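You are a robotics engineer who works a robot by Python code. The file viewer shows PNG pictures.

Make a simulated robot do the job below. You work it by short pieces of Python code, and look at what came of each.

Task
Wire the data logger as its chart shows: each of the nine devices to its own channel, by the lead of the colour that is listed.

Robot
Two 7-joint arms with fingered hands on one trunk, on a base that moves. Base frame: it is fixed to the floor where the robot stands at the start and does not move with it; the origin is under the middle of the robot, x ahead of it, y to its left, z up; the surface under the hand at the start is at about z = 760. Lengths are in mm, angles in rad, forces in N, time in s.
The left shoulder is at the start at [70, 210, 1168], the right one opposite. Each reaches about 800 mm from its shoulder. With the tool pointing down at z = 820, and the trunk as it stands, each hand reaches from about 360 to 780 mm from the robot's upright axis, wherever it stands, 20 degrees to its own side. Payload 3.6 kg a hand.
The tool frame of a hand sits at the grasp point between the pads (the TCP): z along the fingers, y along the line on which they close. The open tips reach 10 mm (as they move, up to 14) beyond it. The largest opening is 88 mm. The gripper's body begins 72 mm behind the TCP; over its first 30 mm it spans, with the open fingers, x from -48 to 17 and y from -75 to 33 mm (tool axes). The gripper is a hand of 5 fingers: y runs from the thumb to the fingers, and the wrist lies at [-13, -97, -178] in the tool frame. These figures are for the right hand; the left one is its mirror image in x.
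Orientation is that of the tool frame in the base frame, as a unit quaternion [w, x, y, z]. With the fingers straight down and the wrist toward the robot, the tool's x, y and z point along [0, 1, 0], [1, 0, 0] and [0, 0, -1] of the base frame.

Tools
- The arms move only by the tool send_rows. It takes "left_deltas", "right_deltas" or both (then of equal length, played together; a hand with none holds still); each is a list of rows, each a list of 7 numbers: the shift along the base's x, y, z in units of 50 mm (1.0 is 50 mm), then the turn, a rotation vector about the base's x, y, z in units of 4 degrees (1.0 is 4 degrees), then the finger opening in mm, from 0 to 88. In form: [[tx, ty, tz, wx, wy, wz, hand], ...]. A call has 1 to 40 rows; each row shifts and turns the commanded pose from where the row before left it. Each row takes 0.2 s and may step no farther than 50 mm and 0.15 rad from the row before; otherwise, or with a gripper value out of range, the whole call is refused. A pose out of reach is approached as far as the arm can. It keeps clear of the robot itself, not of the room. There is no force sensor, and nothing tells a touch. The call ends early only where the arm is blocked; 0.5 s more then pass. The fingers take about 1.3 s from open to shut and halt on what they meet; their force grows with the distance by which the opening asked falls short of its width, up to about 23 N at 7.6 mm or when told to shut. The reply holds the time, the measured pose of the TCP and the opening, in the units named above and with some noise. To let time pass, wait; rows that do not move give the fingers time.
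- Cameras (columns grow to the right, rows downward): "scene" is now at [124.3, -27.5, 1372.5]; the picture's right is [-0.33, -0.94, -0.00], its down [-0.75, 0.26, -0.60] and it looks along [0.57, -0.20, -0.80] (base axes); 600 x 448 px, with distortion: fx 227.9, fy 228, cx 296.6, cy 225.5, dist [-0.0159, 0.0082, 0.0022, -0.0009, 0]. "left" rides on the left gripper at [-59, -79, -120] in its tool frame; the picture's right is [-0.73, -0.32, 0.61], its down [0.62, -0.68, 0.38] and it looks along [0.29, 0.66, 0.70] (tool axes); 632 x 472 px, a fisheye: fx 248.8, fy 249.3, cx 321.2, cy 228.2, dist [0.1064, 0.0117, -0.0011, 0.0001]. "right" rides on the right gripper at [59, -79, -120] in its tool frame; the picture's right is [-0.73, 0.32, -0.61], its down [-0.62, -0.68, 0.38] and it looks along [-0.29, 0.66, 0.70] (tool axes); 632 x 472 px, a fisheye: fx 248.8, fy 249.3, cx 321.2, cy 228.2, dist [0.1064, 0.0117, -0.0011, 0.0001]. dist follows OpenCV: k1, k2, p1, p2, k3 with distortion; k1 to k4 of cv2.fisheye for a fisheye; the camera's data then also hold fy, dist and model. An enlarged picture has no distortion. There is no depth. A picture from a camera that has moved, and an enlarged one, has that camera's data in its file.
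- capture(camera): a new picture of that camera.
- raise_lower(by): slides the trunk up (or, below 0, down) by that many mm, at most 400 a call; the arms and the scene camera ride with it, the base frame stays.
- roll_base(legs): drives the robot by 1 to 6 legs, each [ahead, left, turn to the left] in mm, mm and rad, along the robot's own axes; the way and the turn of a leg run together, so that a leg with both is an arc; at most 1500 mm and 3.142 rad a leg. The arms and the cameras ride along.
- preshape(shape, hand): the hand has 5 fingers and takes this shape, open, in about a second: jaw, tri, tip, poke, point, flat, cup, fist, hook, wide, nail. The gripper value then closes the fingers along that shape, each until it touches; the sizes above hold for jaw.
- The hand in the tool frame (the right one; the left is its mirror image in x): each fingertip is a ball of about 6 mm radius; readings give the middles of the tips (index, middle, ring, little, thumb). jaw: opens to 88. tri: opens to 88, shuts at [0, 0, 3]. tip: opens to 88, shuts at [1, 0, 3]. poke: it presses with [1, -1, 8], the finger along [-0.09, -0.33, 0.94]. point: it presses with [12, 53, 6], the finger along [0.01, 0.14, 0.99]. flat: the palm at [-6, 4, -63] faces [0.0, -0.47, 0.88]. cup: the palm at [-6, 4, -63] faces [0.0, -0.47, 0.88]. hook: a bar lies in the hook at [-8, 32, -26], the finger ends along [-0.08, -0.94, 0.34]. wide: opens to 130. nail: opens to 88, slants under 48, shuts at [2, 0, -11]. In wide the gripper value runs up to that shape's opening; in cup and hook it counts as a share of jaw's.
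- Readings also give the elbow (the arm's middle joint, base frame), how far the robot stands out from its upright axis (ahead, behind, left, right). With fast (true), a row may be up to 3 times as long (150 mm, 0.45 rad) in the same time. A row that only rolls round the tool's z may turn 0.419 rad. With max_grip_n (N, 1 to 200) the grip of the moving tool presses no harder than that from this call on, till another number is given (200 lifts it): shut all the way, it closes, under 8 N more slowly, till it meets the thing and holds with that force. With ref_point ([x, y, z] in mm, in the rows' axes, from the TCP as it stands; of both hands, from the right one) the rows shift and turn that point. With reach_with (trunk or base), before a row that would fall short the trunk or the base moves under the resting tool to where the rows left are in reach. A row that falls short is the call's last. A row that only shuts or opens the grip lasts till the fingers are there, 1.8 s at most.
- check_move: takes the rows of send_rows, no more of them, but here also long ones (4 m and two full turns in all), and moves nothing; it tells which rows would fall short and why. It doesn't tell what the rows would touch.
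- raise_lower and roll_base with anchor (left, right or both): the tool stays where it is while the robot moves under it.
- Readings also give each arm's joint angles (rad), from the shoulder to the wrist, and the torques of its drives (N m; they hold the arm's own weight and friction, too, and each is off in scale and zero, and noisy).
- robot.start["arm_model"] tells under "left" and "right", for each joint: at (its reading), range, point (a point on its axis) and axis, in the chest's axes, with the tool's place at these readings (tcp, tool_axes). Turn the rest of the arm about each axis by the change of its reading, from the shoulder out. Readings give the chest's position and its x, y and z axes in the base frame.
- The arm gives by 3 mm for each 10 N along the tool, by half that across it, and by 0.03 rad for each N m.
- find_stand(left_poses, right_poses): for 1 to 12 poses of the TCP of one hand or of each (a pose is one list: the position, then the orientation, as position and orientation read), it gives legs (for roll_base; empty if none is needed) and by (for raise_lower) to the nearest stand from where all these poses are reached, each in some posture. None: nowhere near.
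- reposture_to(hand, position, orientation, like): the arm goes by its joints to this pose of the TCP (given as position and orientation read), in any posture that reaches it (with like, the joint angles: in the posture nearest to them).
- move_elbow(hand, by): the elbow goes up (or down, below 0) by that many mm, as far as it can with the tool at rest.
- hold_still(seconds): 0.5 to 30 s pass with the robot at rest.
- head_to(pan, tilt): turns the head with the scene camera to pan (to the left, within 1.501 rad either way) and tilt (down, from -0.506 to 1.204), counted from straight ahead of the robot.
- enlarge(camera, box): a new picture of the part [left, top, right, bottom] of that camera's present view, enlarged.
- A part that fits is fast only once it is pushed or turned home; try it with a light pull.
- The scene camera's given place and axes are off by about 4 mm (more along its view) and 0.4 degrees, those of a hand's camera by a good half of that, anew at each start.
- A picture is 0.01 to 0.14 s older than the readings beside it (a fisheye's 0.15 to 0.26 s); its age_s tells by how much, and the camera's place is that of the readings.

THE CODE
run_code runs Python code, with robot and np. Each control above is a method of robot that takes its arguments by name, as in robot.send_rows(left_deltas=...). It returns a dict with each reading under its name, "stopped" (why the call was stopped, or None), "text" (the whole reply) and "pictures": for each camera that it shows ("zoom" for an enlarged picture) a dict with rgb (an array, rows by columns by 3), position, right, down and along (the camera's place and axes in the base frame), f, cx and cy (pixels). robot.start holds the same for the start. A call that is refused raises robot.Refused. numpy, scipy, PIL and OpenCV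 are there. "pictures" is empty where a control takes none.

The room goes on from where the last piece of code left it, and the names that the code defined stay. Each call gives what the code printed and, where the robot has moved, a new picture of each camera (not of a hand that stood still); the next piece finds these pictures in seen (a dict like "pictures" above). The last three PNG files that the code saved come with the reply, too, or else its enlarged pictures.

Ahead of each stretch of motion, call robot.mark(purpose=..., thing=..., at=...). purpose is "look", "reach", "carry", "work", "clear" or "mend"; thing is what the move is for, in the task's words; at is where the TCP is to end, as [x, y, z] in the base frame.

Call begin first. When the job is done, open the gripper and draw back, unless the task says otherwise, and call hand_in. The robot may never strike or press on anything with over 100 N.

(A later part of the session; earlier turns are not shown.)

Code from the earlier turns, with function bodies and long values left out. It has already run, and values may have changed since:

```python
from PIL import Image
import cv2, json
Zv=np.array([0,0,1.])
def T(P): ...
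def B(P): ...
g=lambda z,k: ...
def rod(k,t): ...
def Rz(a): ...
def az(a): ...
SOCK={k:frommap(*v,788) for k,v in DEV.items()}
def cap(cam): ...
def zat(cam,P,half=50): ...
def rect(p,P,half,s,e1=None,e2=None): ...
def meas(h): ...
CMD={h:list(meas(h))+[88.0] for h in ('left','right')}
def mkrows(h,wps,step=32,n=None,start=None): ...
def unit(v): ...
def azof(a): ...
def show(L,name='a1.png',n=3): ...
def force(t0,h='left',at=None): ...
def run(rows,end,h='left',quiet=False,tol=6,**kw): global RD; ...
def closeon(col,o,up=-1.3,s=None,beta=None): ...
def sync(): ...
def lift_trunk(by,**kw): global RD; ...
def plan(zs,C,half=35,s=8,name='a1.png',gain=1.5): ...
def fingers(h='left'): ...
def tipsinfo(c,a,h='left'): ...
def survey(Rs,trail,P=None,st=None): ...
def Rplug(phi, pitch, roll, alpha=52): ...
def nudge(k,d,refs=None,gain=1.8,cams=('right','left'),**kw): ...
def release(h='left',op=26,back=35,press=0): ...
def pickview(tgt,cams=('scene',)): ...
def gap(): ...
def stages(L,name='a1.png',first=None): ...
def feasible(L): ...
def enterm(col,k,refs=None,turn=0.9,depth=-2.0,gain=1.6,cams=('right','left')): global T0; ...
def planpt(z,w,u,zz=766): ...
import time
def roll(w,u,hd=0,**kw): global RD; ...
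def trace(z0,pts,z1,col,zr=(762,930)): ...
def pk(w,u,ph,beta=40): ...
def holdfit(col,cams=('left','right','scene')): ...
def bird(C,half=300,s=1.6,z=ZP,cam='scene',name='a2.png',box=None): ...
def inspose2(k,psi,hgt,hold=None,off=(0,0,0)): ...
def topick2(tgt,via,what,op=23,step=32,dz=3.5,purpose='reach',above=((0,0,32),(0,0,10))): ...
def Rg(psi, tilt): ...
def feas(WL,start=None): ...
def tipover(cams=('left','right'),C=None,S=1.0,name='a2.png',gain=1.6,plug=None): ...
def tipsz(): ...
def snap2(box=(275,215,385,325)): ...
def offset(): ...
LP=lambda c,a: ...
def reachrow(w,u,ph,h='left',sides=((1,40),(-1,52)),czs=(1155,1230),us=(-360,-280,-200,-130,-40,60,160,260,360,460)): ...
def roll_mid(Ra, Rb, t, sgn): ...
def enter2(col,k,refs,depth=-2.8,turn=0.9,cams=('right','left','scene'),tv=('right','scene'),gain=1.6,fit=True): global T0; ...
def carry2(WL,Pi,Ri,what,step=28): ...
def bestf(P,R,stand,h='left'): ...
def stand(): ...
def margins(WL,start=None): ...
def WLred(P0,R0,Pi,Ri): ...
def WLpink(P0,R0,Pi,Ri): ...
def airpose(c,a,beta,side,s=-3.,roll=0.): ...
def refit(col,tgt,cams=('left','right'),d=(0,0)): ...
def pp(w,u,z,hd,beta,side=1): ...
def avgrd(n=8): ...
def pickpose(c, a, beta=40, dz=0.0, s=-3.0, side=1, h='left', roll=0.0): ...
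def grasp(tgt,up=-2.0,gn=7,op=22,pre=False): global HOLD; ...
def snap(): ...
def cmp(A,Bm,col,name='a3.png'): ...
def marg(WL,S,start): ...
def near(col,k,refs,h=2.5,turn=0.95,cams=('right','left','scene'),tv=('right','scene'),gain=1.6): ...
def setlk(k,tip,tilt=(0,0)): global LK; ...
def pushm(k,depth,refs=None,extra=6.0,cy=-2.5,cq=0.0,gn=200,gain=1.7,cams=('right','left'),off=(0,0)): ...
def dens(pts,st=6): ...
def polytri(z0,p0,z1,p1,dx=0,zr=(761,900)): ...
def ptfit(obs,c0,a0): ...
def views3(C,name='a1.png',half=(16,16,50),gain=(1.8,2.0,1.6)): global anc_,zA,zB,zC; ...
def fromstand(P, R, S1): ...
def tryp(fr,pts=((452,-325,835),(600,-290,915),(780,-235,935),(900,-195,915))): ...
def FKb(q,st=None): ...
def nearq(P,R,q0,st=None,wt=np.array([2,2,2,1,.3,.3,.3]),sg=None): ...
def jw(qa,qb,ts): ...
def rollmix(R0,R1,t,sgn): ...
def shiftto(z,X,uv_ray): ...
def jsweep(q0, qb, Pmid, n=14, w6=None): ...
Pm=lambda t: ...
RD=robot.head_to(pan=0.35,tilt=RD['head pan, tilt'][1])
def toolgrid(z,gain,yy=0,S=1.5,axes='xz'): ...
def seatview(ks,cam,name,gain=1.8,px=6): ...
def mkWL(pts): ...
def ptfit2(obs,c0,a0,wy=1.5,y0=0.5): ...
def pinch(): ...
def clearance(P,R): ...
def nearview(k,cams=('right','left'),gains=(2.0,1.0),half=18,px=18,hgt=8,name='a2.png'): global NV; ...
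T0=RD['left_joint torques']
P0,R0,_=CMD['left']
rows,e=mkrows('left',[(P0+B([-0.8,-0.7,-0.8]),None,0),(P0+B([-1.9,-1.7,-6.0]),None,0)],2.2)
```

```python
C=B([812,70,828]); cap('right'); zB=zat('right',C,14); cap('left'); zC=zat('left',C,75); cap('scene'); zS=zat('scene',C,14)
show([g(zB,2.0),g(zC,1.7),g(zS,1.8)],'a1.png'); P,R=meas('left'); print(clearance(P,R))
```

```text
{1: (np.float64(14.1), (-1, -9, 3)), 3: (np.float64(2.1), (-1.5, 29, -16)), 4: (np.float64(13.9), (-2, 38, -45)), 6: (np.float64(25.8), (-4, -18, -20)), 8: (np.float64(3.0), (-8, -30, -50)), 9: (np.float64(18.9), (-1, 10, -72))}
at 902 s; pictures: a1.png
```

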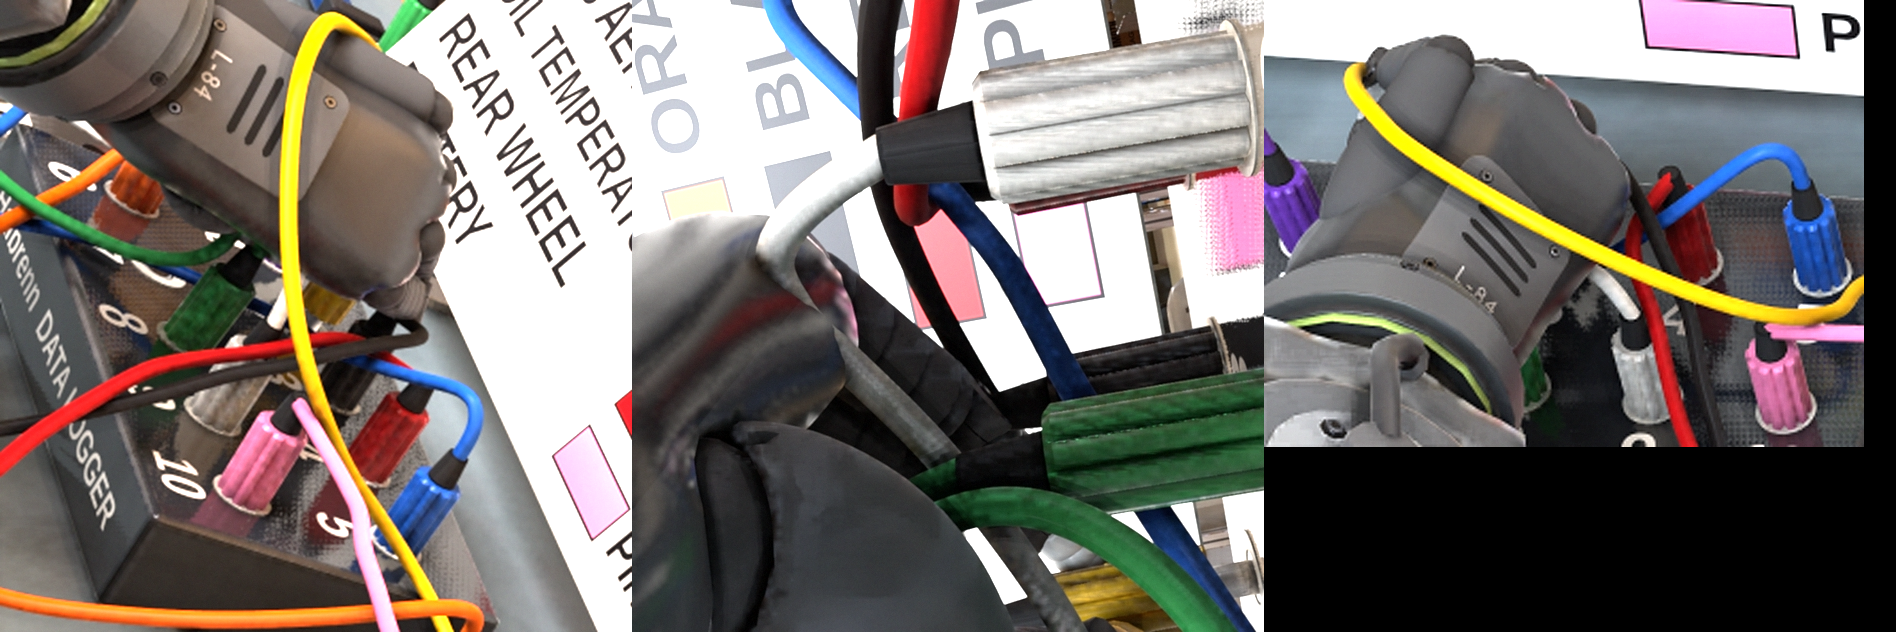

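```python
P0,R0,_=CMD['left']; m=np.array([-0.5,0.3,2.5]); yh=az(azof(R0[:,1])); D=rod(-yh,np.radians(14)); X=P0+R0@m+[0,0,5.0]+B([0.6,0.9,0])
Rn=D@R0; Pn=X-Rn@m; Rm=rod(-yh,np.radians(4))@R0
WL=[(X-Rm@m-[0,0,1],Rm,0),(Pn,Rn,0)]; print(T(Rn[:,2]),feas(WL+[(Pn-[0,0,16],Rn,0)])); assert feas(WL)[0]
rows,e=mkrows('left',WL,11); run(rows,e,tol=14,max_grip_n=10); print(gap(),tipsz(),force(T0)[0]); time.sleep(0.3)
nearview(2,hgt=13,half=22,px=15); P,R=meas('left'); print(clearance(P-[0,0,7],R))
```

```text
[ 0.5  0.5 -0.7] (True, 'every row is in reach')
left T [831.8 120.6 816.7] err(T) [ 0.3 -0.8  3.2] rot [-6.8 -4.6  6.1] grip 4.7 q [0.39, 0.82, -0.83, 1.1, -0.58, -0.42, 0.95] t 904.0 chest z 1291.4 
14.3 TCPz 816.7 cmd 813.5 idx 812.4 thb 817.3  [-4.3, 8.5, 4.1] [3.3, -5.8, 0.9] [-7.4  0.  -0.7]
right az 62 el 26; left az 22 el 18; 
{1: (np.float64(13.6), (-1, -9, 3)), 3: (np.float64(4.7), (-1.5, 29, -16)), 4: (np.float64(18.8), (-4, 33, -60)), 6: (np.float64(24.6), (-4, -18, -20)), 8: (np.float64(5.4), (-8, -30, -50)), 9: (np.float64(29.2), (-1, 10, -72))}
at 904 s; pictures: scene, right, left, a2.png
```

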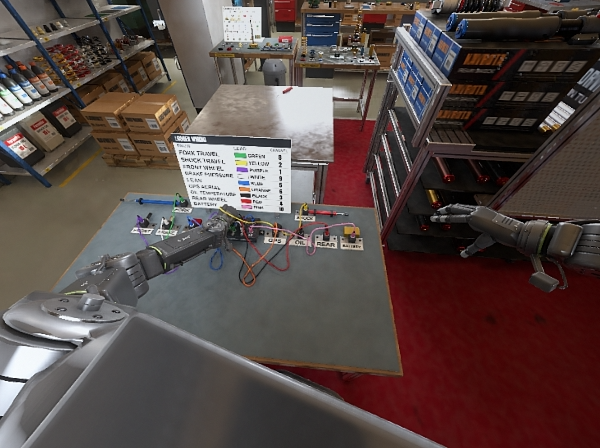

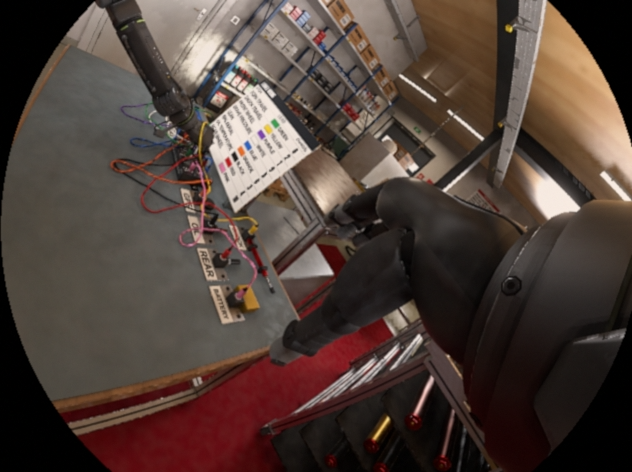

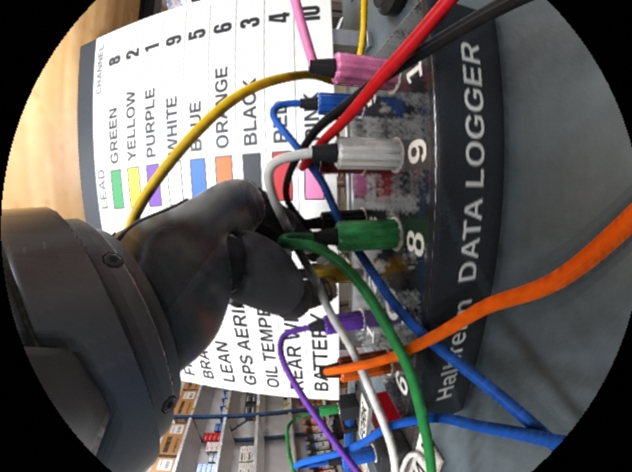

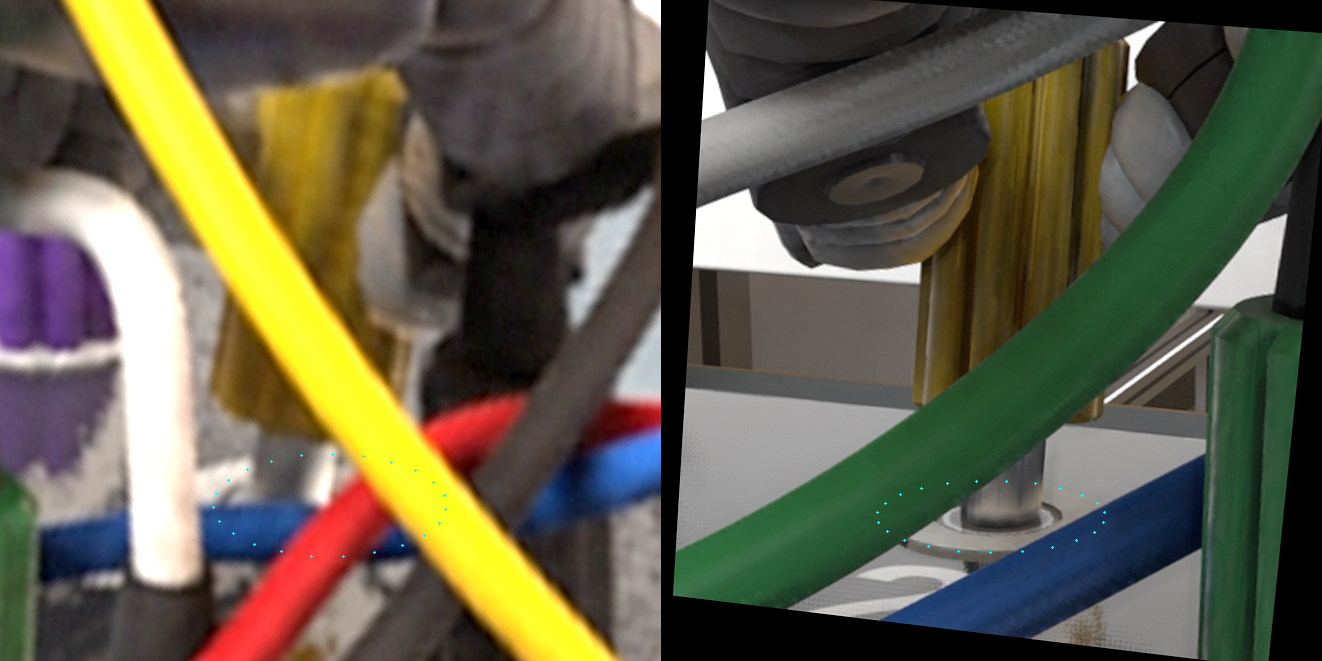

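```python
P0,R0,_=CMD['left']; D=Rz(5.0); X=P0+R0@m; X2=X+B([-2.9,1.1,-1.5]); Rn=D@R0; Pn=X2-Rn@m
P,R=meas('left'); print(clearance(P+(Pn-P0)-[0,0,6],D@R))
rows,e=mkrows('left',[(Pn,Rn,0)],9); run(rows,e,tol=14); print(gap(),tipsz()); time.sleep(0.3); T1=RD['left_joint torques']
nearview(2,hgt=13,half=22,px=15)
```

```text
{1: (np.float64(14.1), (-1, -9, 3)), 3: (np.float64(5.4), (-1.5, 29, -16)), 4: (np.float64(18.6), (-4, 33, -60)), 6: (np.float64(24.7), (-4, -18, -20)), 8: (np.float64(2.7), (-8, -30, -50)), 9: (np.float64(28.4), (-1, 10, -72))}
left T [828.2 121.2 817.7] err(T) [-0.4 -1.1  5.7] rot [-7.1 -2.1 -4.7] grip 4.7 q [0.4, 0.81, -0.83, 1.11, -0.52, -0.51, 0.92] t 905.2 chest z 1291.5 
14.7 TCPz 817.7 cmd 812.0 idx 813.8 thb 818.3  [-4.0, 8.9, 3.9] [3.3, -5.8, 0.9]
right az 62 el 26; left az 25 el 18;
at 905 s; pictures: scene, left, a2.png
```

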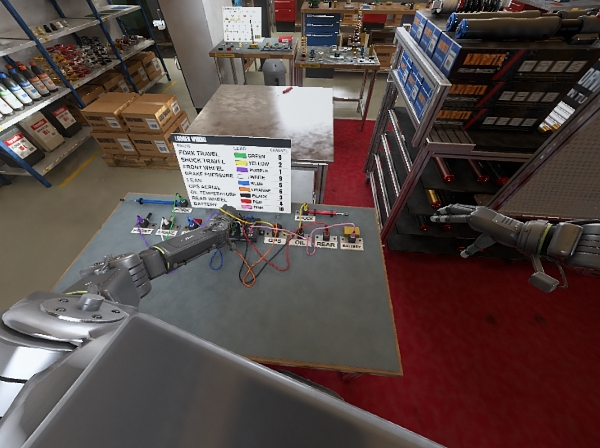

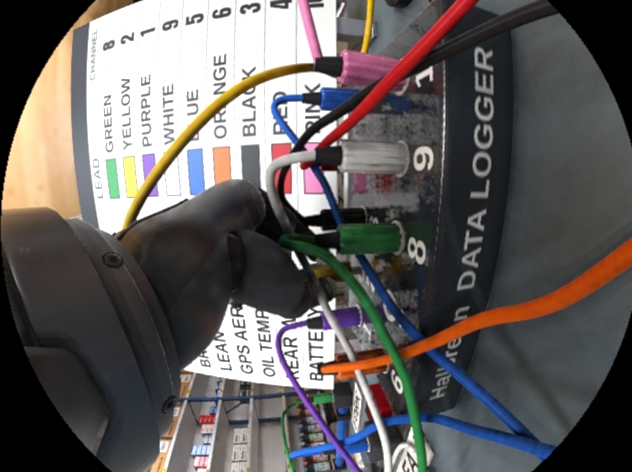

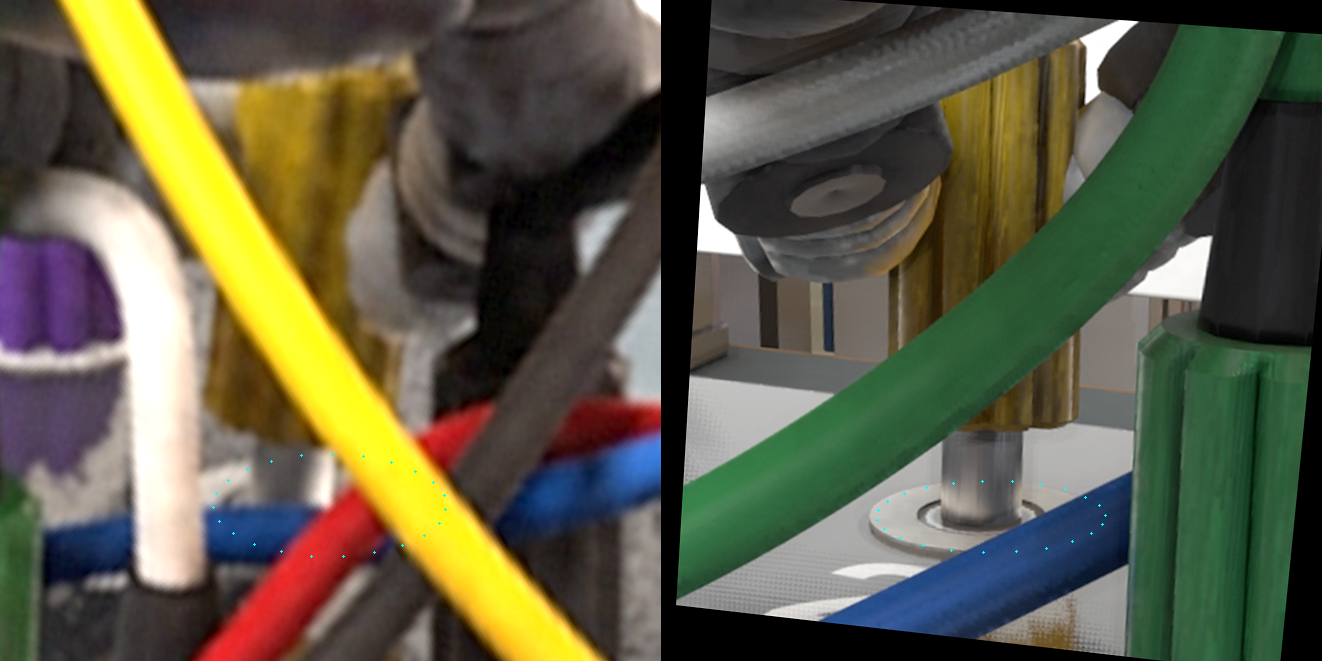

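```python
P0,R0,_=CMD['left']
r1,e=mkrows('left',[(P0+B([-2.3,-1.0,-0.5]),None,0)],3); r2,e=mkrows('left',[(P0+B([-3.2,-1.6,-7.5]),None,0)],2.5,start=e)
run(r1+r2,e,tol=16,max_grip_n=13); print(gap(),tipsz(),force(T1)[0]); time.sleep(0.3)
nearview(2,hgt=13,half=22,px=15)
```

```text
left T [826.5 119.4 811. ] err(T) [ 1.1 -1.4  6.5] rot [-8.  -4.6 -5.6] grip 4.3 q [0.39, 0.79, -0.83, 1.1, -0.55, -0.51, 0.94] t 906.6 chest z 1292.3 
14.4 TCPz 811.0 cmd 804.5 idx 810.5 thb 812.9  [-0.1, 8.5, 2.9] [5.5, -5.9, 1.2] [ 3.4 -1.3 -9.2]
right az 62 el 26; left az 25 el 16;
at 907 s; pictures: scene, left, a2.png
```

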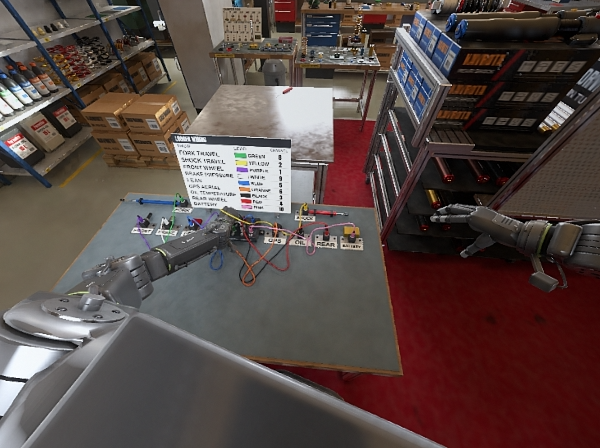

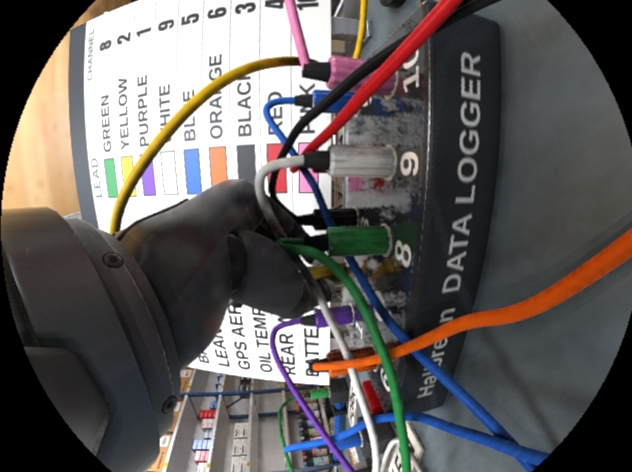

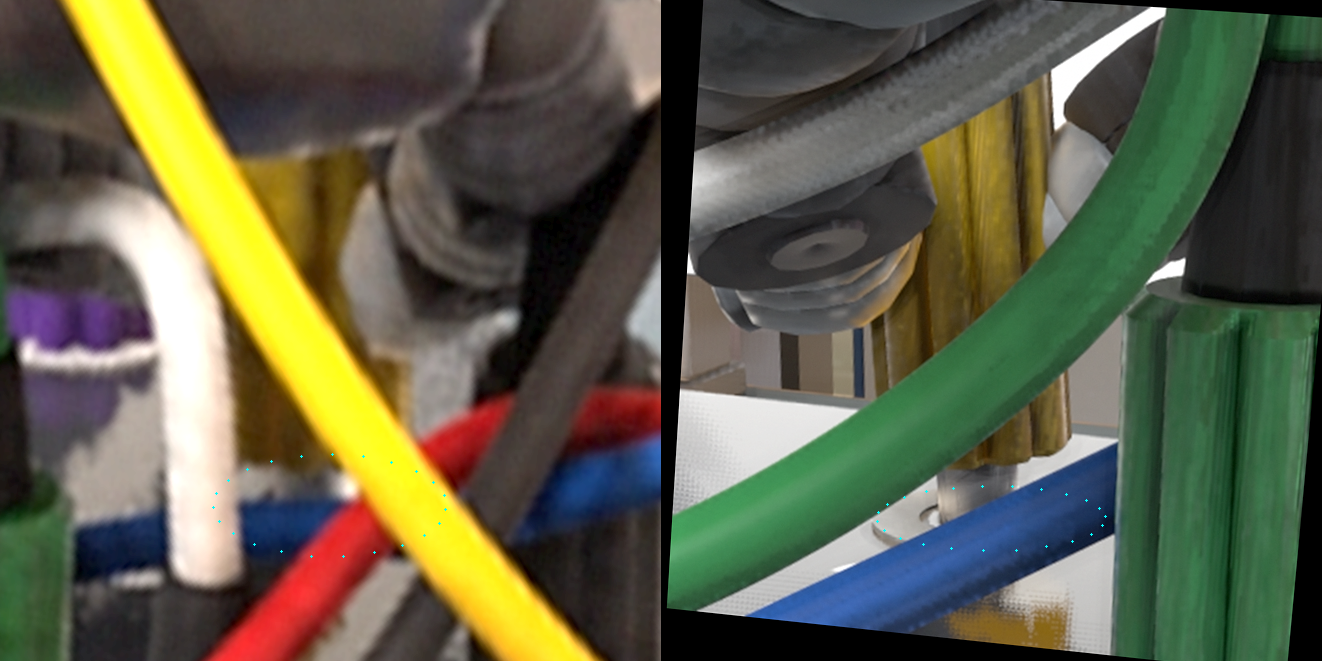

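```python
P0,R0,_=CMD['left']
r1,e=mkrows('left',[(P0+B([0.5,-1.1,-1.5]),None,0),(P0+B([0.3,-1.4,-6.5]),None,0)],2.4)
run(r1,e,tol=18,max_grip_n=15); print(gap(),tipsz(),force(T1)[0]); time.sleep(0.3)
nearview(2,hgt=13,half=22,px=15)
```

```text
left T [825.7 119.5 809.5] err(T) [-0.1  0.1 11.5] rot [-20.5  -6.8   3.2] grip 3.6 q [0.4, 0.78, -0.84, 1.07, -0.58, -0.5, 0.98] t 908.2 chest z 1291.7 
15.3 TCPz 809.5 cmd 798.0 idx 808.5 thb 811.7  [-0.6, 10.3, 3.6] [5.8, -5.0, 1.2] [-3.7 -2.9 -8.8]
right az 62 el 26; left az 26 el 15;
at 908 s; pictures: scene, right, left, a2.png
```

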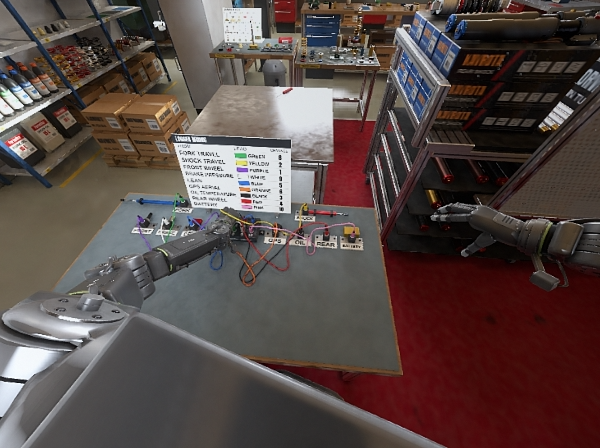

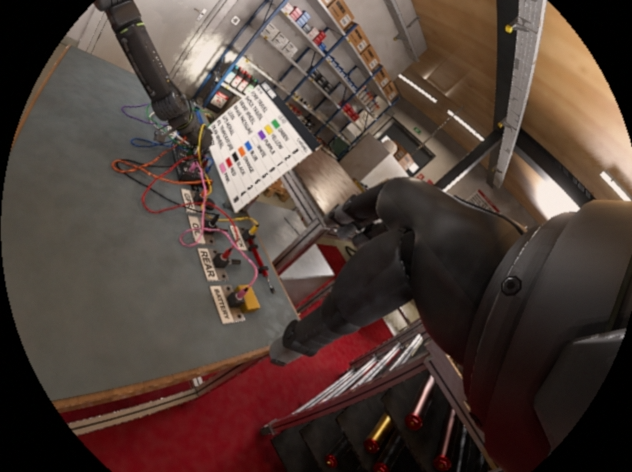

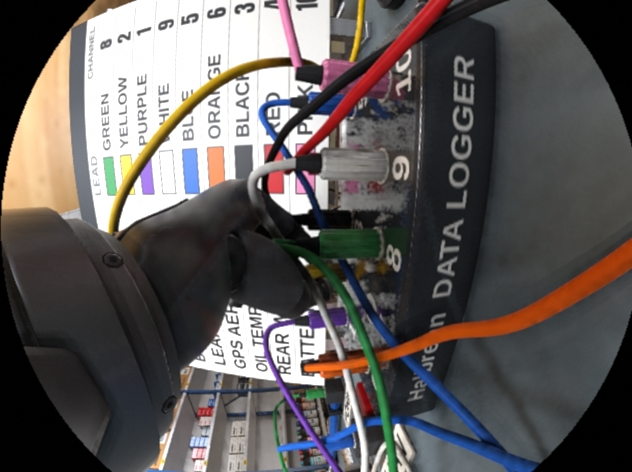

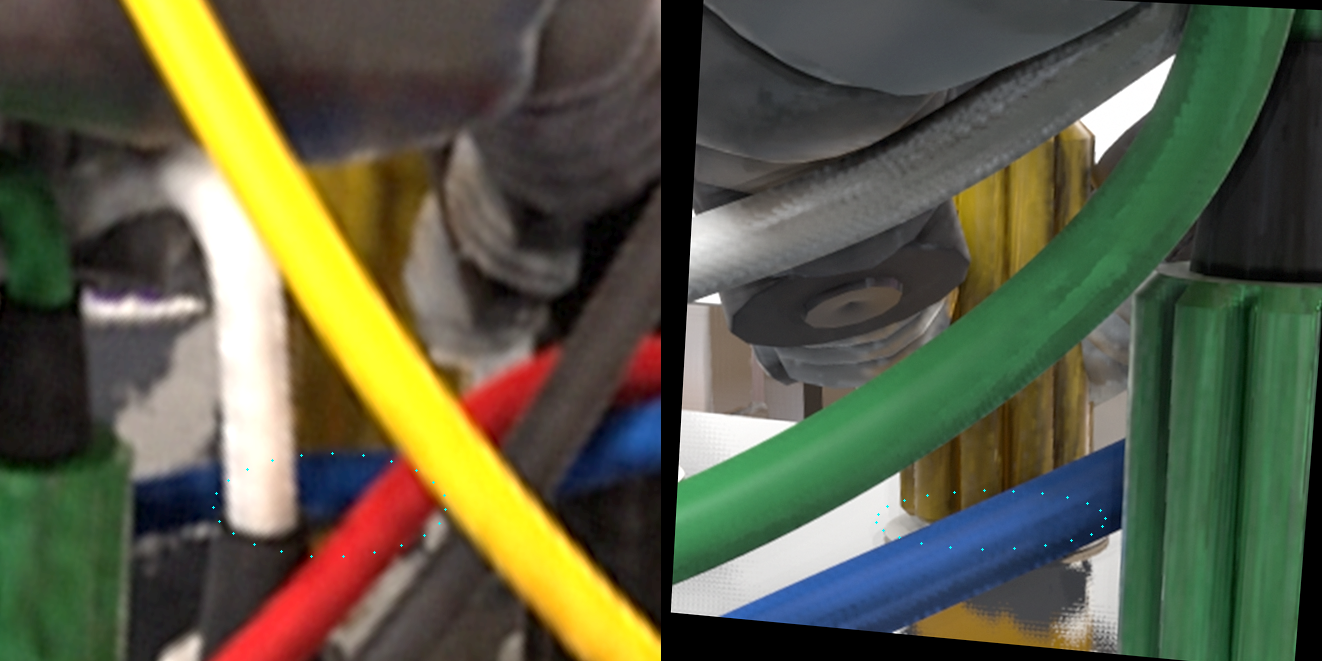

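```python
P0,R0,_=CMD['left']; Pm=meas('left')[0]
Pu=np.r_[P0[:2],Pm[2]-1.0]; X=B([831.0,120.3,793.5+22.5]); Pn=X-R0@np.array([0,0,3.0]); print(T(Pn-Pu))
d=(Pu-P0)/50; run([[0,0,float(d[2]),0,0,0,0.],[0,0,0,0,0,0,17.]],(Pu,R0,17.),quiet=True,tol=10,max_grip_n=10)
rows,e=mkrows('left',[(Pn,None,17.)],4); run(rows,e,tol=10); print(gap(),tipsz()); time.sleep(0.3); T1=RD['left_joint torques']
nearview(2,hgt=15,half=24,px=14)
```

```text
[ 3.9 -0.7  9.6]
left T [829.8 120.3 816.8] err(T) [ 0.2  1.6 -1.3] rot [-1.4  0.4 -4.1] grip 16.4 q [0.41, 0.82, -0.86, 1.12, -0.5, -0.53, 0.91] t 911.3 chest z 1292.8 
30.8 TCPz 816.8 cmd 818.1 idx 817.2 thb 811.7  [0.5, 15.4, 3.8] [0.0, -15.4, 3.5]
right az 62 el 26; left az 26 el 19;
at 911 s; pictures: scene, right, left, a2.png
```

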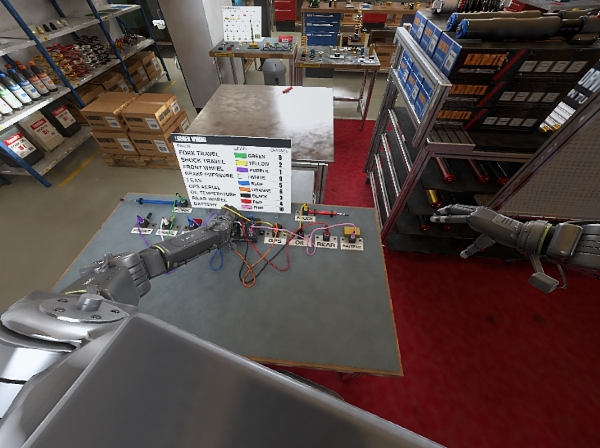

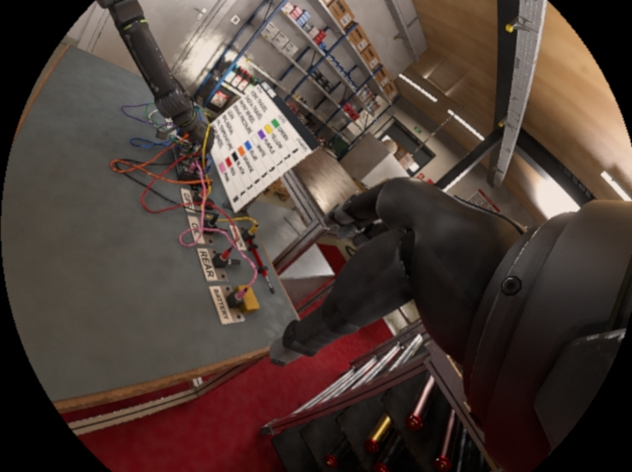

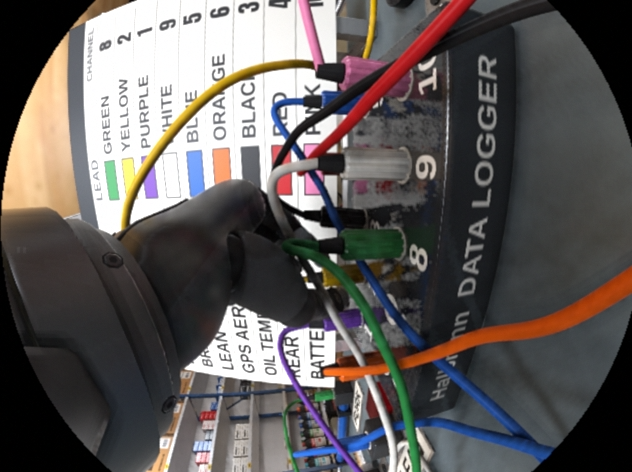

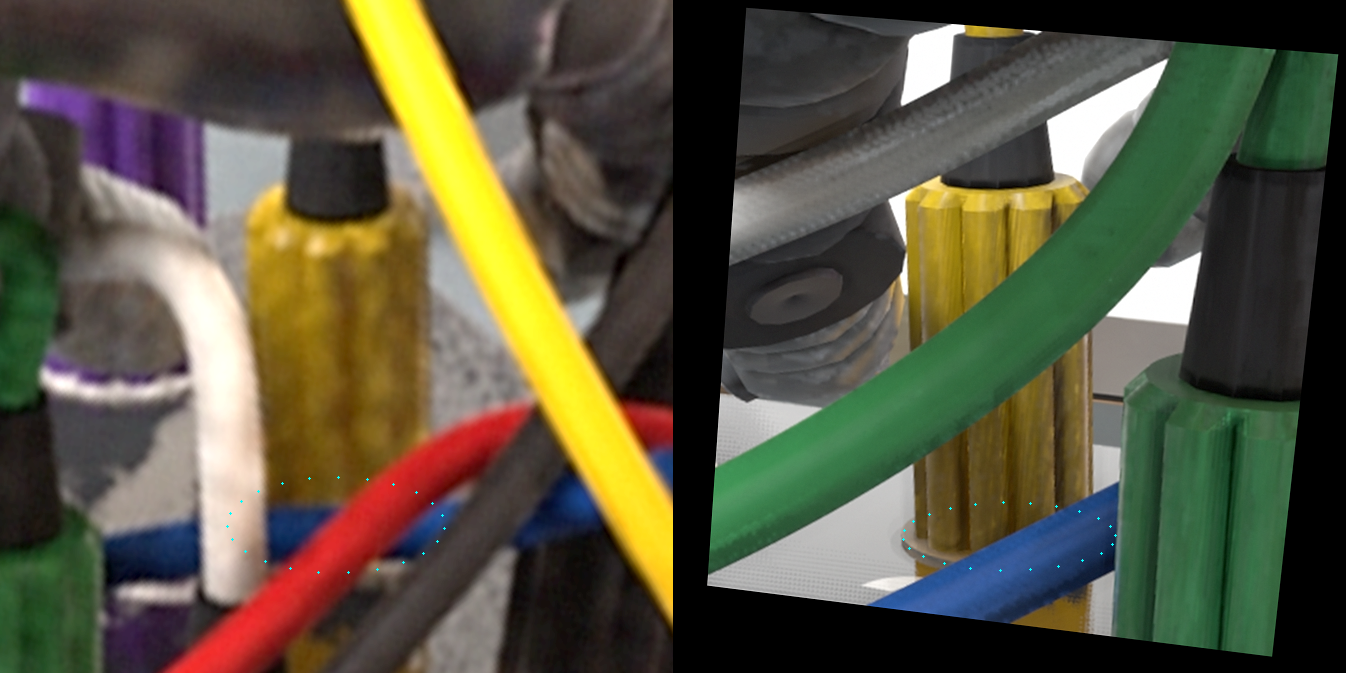

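```python
P0,R0,_=CMD['left']; yh=az(azof(R0[:,1])); P1=P0+1.3*yh; d=(P1-P0)/50
robot.mark(purpose='work',thing='yellow plug into channel 2',at=[float(x) for x in P1-[0,0,2]])
rows,e=mkrows('left',[(P1-[0,0,7.0],None,0)],3.5,start=(P1,R0,0.))
run([[float(d[0]),float(d[1]),0,0,0,0,12.],[0,0,0,0,0,0,0.]]+rows,e,tol=14,max_grip_n=14); print(gap(),tipsz(),force(T1)[0]); time.sleep(0.3)
nearview(2,hgt=15,half=24,px=14)
C=B([815,80,870]); cap('right'); zB=zat('right',C,28); cap('scene'); zS=zat('scene',C,28); show([g(zB,1.8),g(zS,1.6)],'a1.png')
```

```text
left T [830.1 118.3 816.7] err(T) [-0.7  0.3  5.6] rot [-10.   -1.7   1.2] grip 10.1 q [0.41, 0.8, -0.85, 1.1, -0.52, -0.52, 0.93] t 913.1 chest z 1292.8 
18.799999999999997 TCPz 816.7 cmd 811.1 idx 812.2 thb 816.0  [-6.3, 10.2, 2.9] [2.1, -8.6, 0.8] [ -0.2  -1.  -13.4]
right az 62 el 26; left az 27 el 18;
at 913 s; pictures: scene, left, a2.png, a1.png
```

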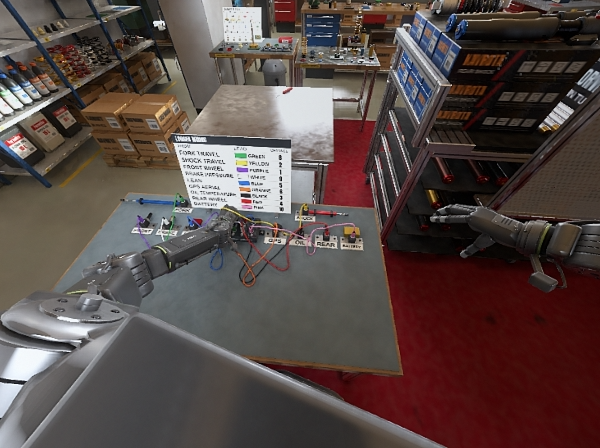

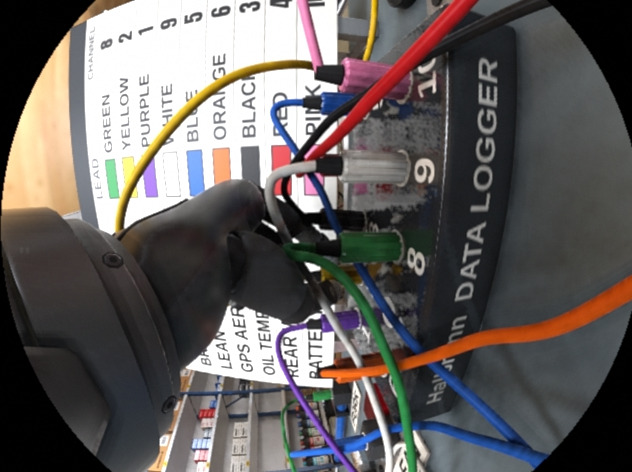

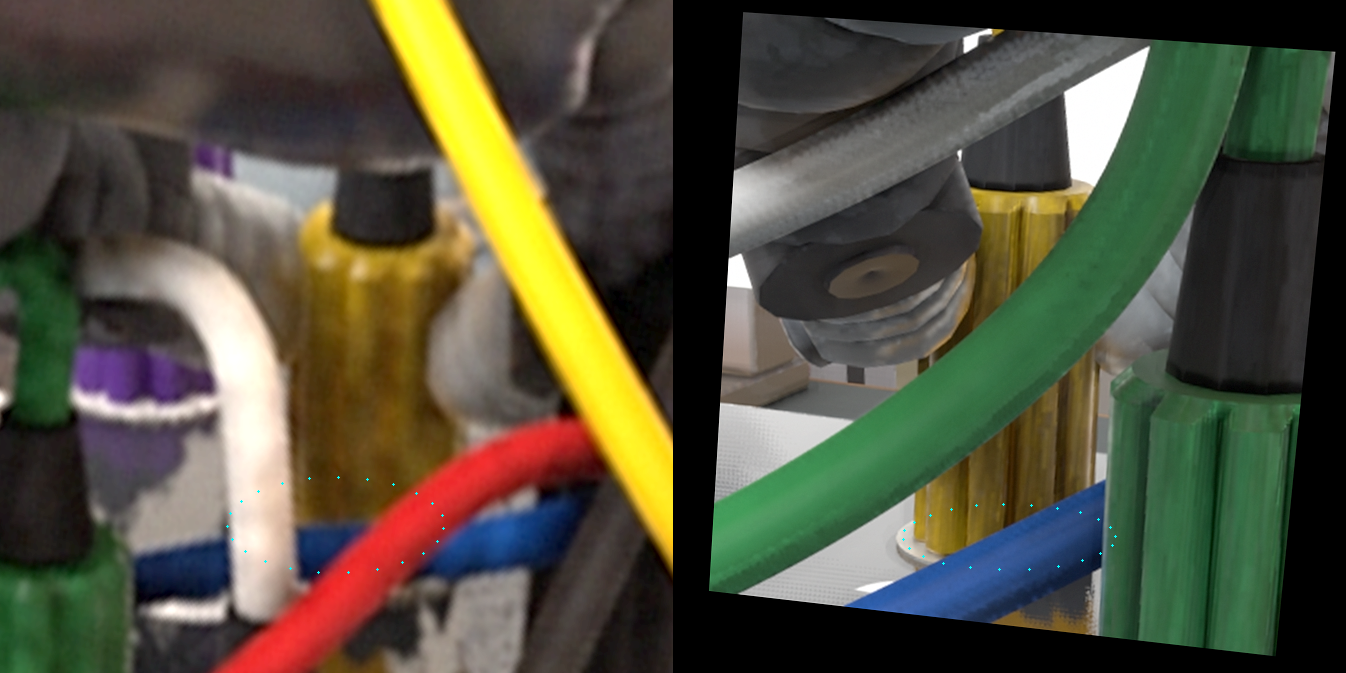

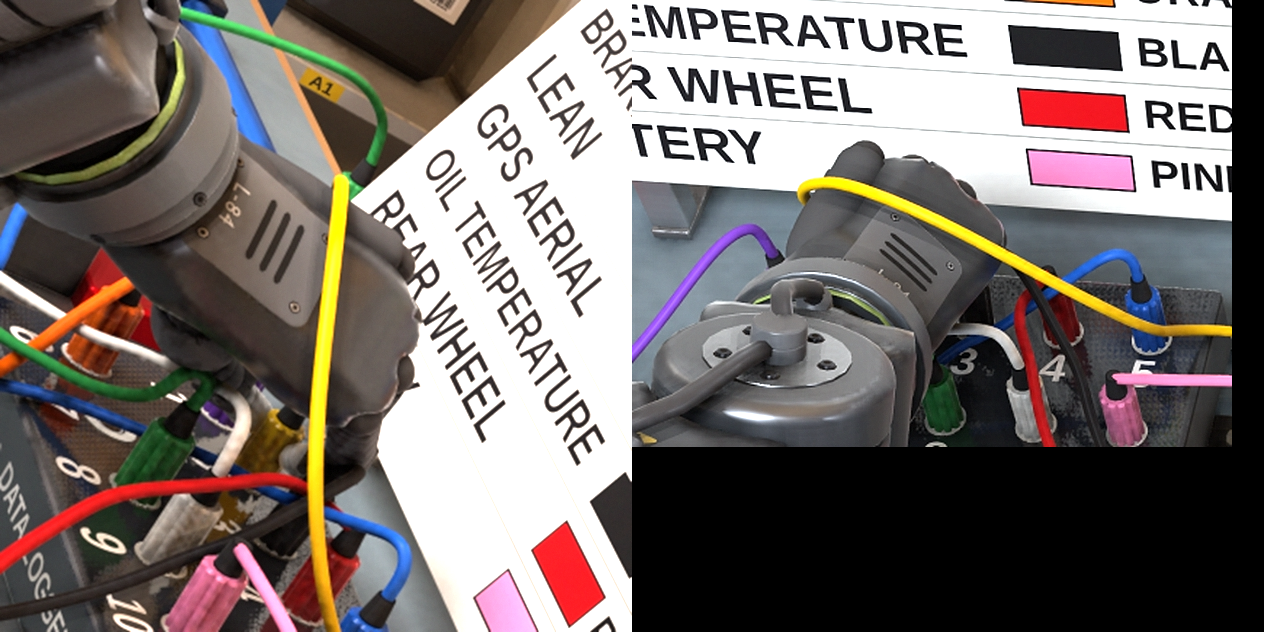

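```python
Pb,Rb=release(op=19,back=50)
WL=[(Pb,Rb,19)]; assert feas(WL)[0]
rows,e=mkrows('left',WL,10); run(rows,e,max_grip_n=7); time.sleep(0.4)
C=B([810,80,870]); cap('right'); zB=zat('right',C,32); cap('scene'); zS=zat('scene',C,32); show([g(zB,1.8),g(zS,1.6)],'a1.png')
```

```text
left T [806.8  91.3 851.3] err(T) [-0.5  0.8 -1.7] rot [-0.5  1.  -1.7] grip 17.4 q [0.36, 0.91, -0.87, 1.41, -0.37, -0.72, 0.81] t 916.7 chest z 1292.3
at 917 s; pictures: scene, left, a1.png
```

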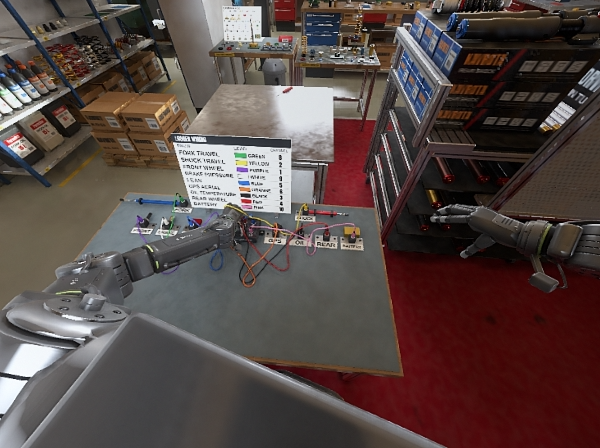

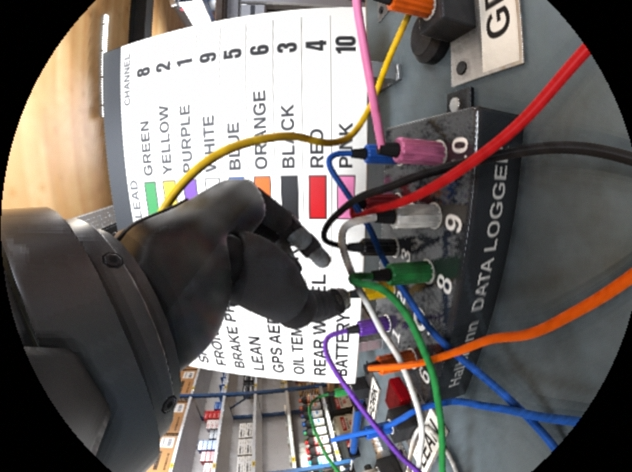

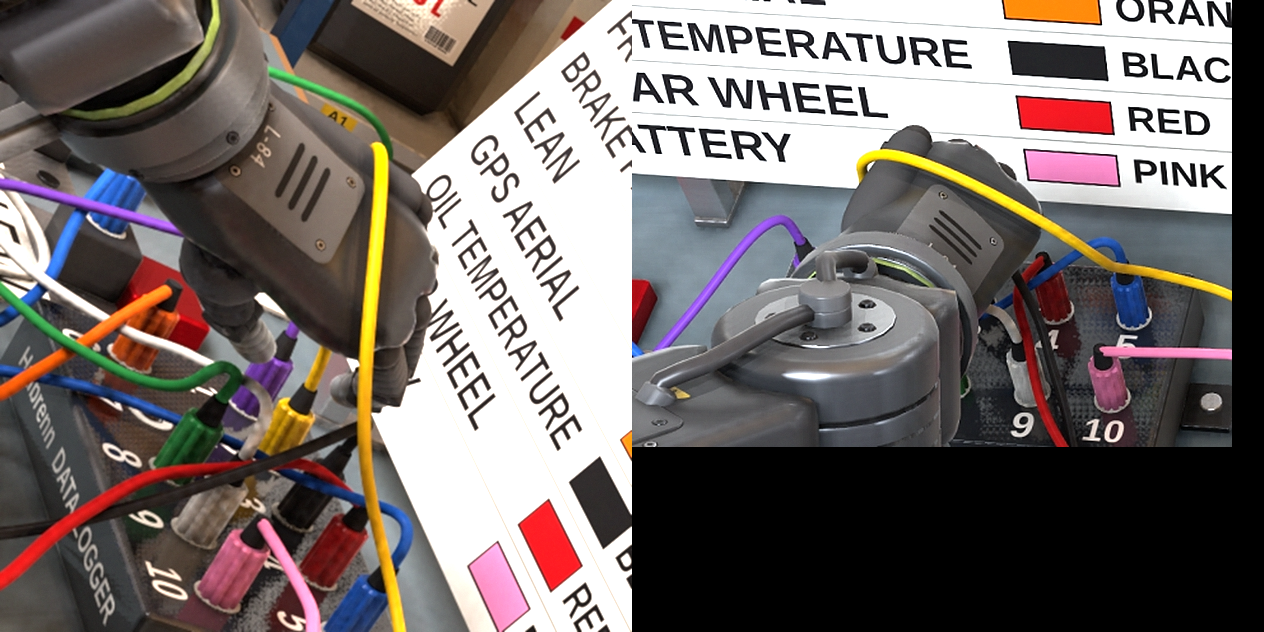

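```python
P0,R0,_=CMD['left']; yh=az(azof(R0[:,1]))
WL=[(B([782,62,864]),rod(-yh,np.radians(15))@R0,20),(B([742,18,878]),rod(-yh,np.radians(34))@R0,22)]
print(margins(WL),feas(WL)); assert feas(WL)[0]
robot.mark(purpose='clear',thing='yellow lead, seated',at=[float(x) for x in WL[-1][0]])
rows,e=mkrows('left',WL,18); run(rows,e); time.sleep(0.5)
C=B([800,60,870]); cap('right'); zB=zat('right',C,40); cap('scene'); zS=zat('scene',C,40); show([g(zB,1.8),g(zS,1.6)],'a1.png')
```

```text
[0.85, 0.82, 0.8, 0.77, 0.73, 0.71, 0.71, 0.71, 0.73, 0.75, 0.77, 0.79, 0.8, 0.78] (True, 'every row is in reach')
left T [740.2  19.9 876.3] err(T) [-1.8  1.9 -1.7] rot [ 2.  -1.9 -2.1] grip 18.8 q [0.38, 1.12, -0.89, 1.74, 0.3, -0.64, 0.81] t 919.4 chest z 1290.9
at 920 s; pictures: scene, left, a1.png
```

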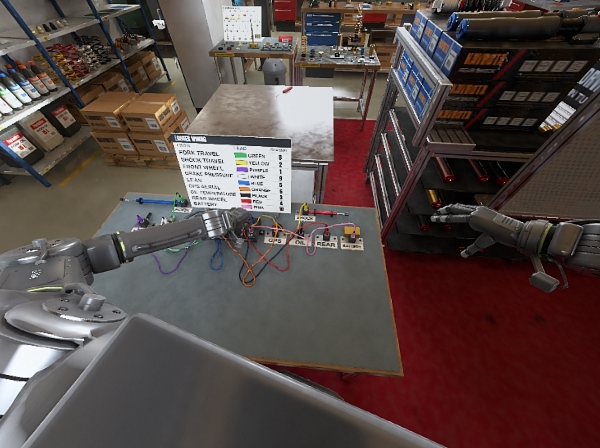

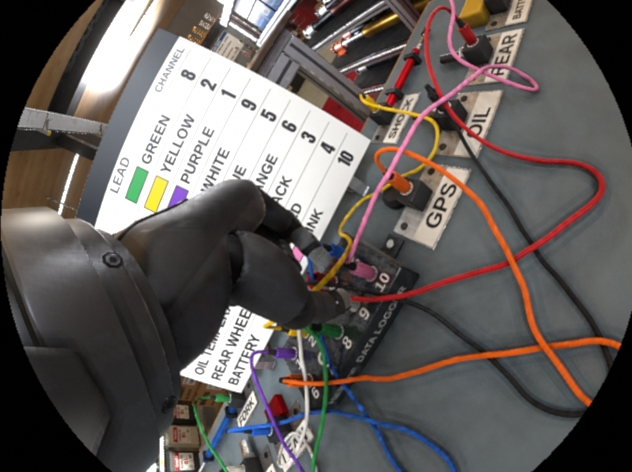

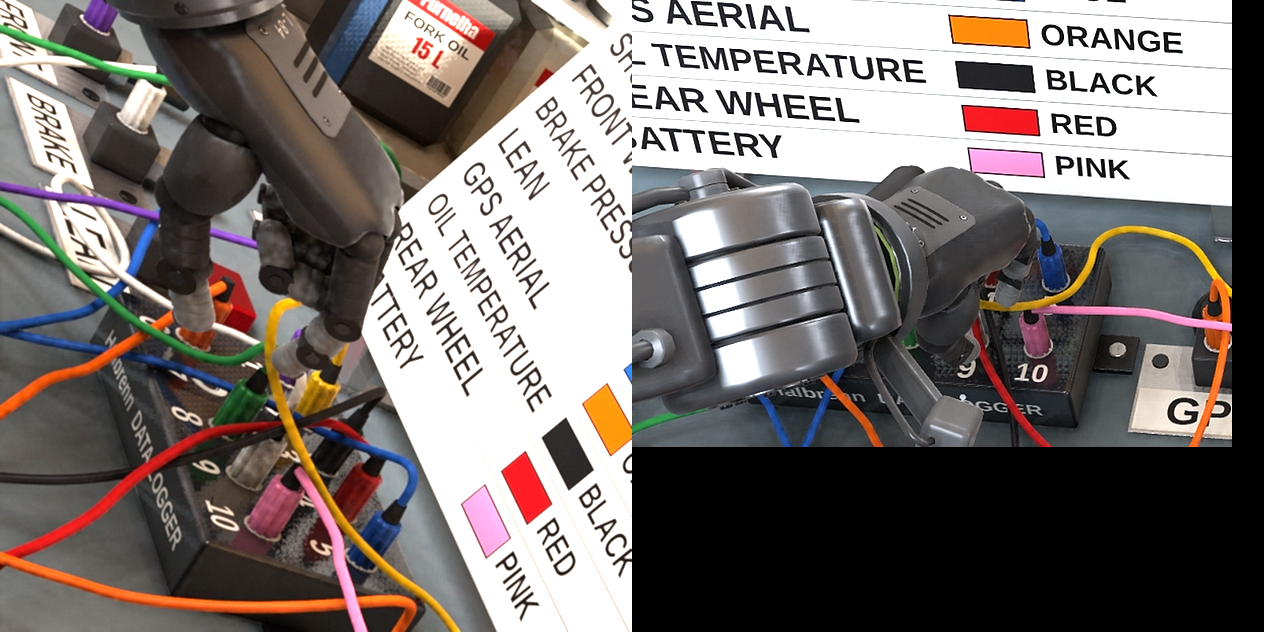

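```python
P0,R0,_=CMD['left']
WL=[(B([700,15,915]),R0,35),(B([590,60,965]),R0,70)]
print(margins(WL),feas(WL)); assert feas(WL)[0]
robot.mark(purpose='clear',thing='all leads, seated',at=[float(x) for x in WL[-1][0]])
rows,e=mkrows('left',WL,34); run(rows,e); time.sleep(0.8)
def seatview2(ks,cam,name,gain=1.6,px=6,per=5):
    ims=[]
    for kk in ks:
        cap(cam); z=zat(cam,SOCK[kk]+[0,0,18],30)
        v=unit(SOCK[kk]-z['position']); n=unit(np.cross(v,Zv)); up=unit(np.cross(n,v)); C=SOCK[kk]+[0,0,14]
        im=(255*np.clip(rect(z,C,30,px,n,-up)/255*gain,0,1)**0.8).astype(np.uint8); w=im.shape[1]; im=np.ascontiguousarray(im[:,w//6:-w//6]); cv2.putText(im,str(kk),(3,16),0,0.6,(255,255,0),2); ims.append(im)
    while len(ims)%per: ims.append(np.zeros_like(ims[0]))
    Image.fromarray(np.vstack([np.hstack(ims[i:i+per]) for i in range(0,len(ims),per)])).save(name)
seatview2([1,2,3,4,5,6,7,8,9,10,'GPS','OIL','REAR','BATTERY','SHOCK'],'scene','a1.png')
seatview2([1,2,3,4,5,6,7,8,9,10,'GPS','OIL','REAR','BATTERY','SHOCK','FORK','FRONT','BRAKE','LEAN'],'right','a2.png',gain=1.8)
bird((760,40),half=520,s=1.3,name='a3.png')
```

```text
[0.77, 0.7, 0.64, 0.58, 0.52, 0.46, 0.41, 0.36, 0.31, 0.27, 0.22, 0.18, 0.15, 0.12] (True, 'every row is in reach')
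left T [589.8  61.1 966.1] err(T) [-0.2  1.1  1.1] rot [ 2.6 -3.9  0.6] grip 73.6 q [0.08, 1.77, -0.95, 2.39, -0.17, -0.72, 1.59] t 921.7 chest z 1290.9
at 922 s; pictures: scene, left, a1.png, a2.png, a3.png
```

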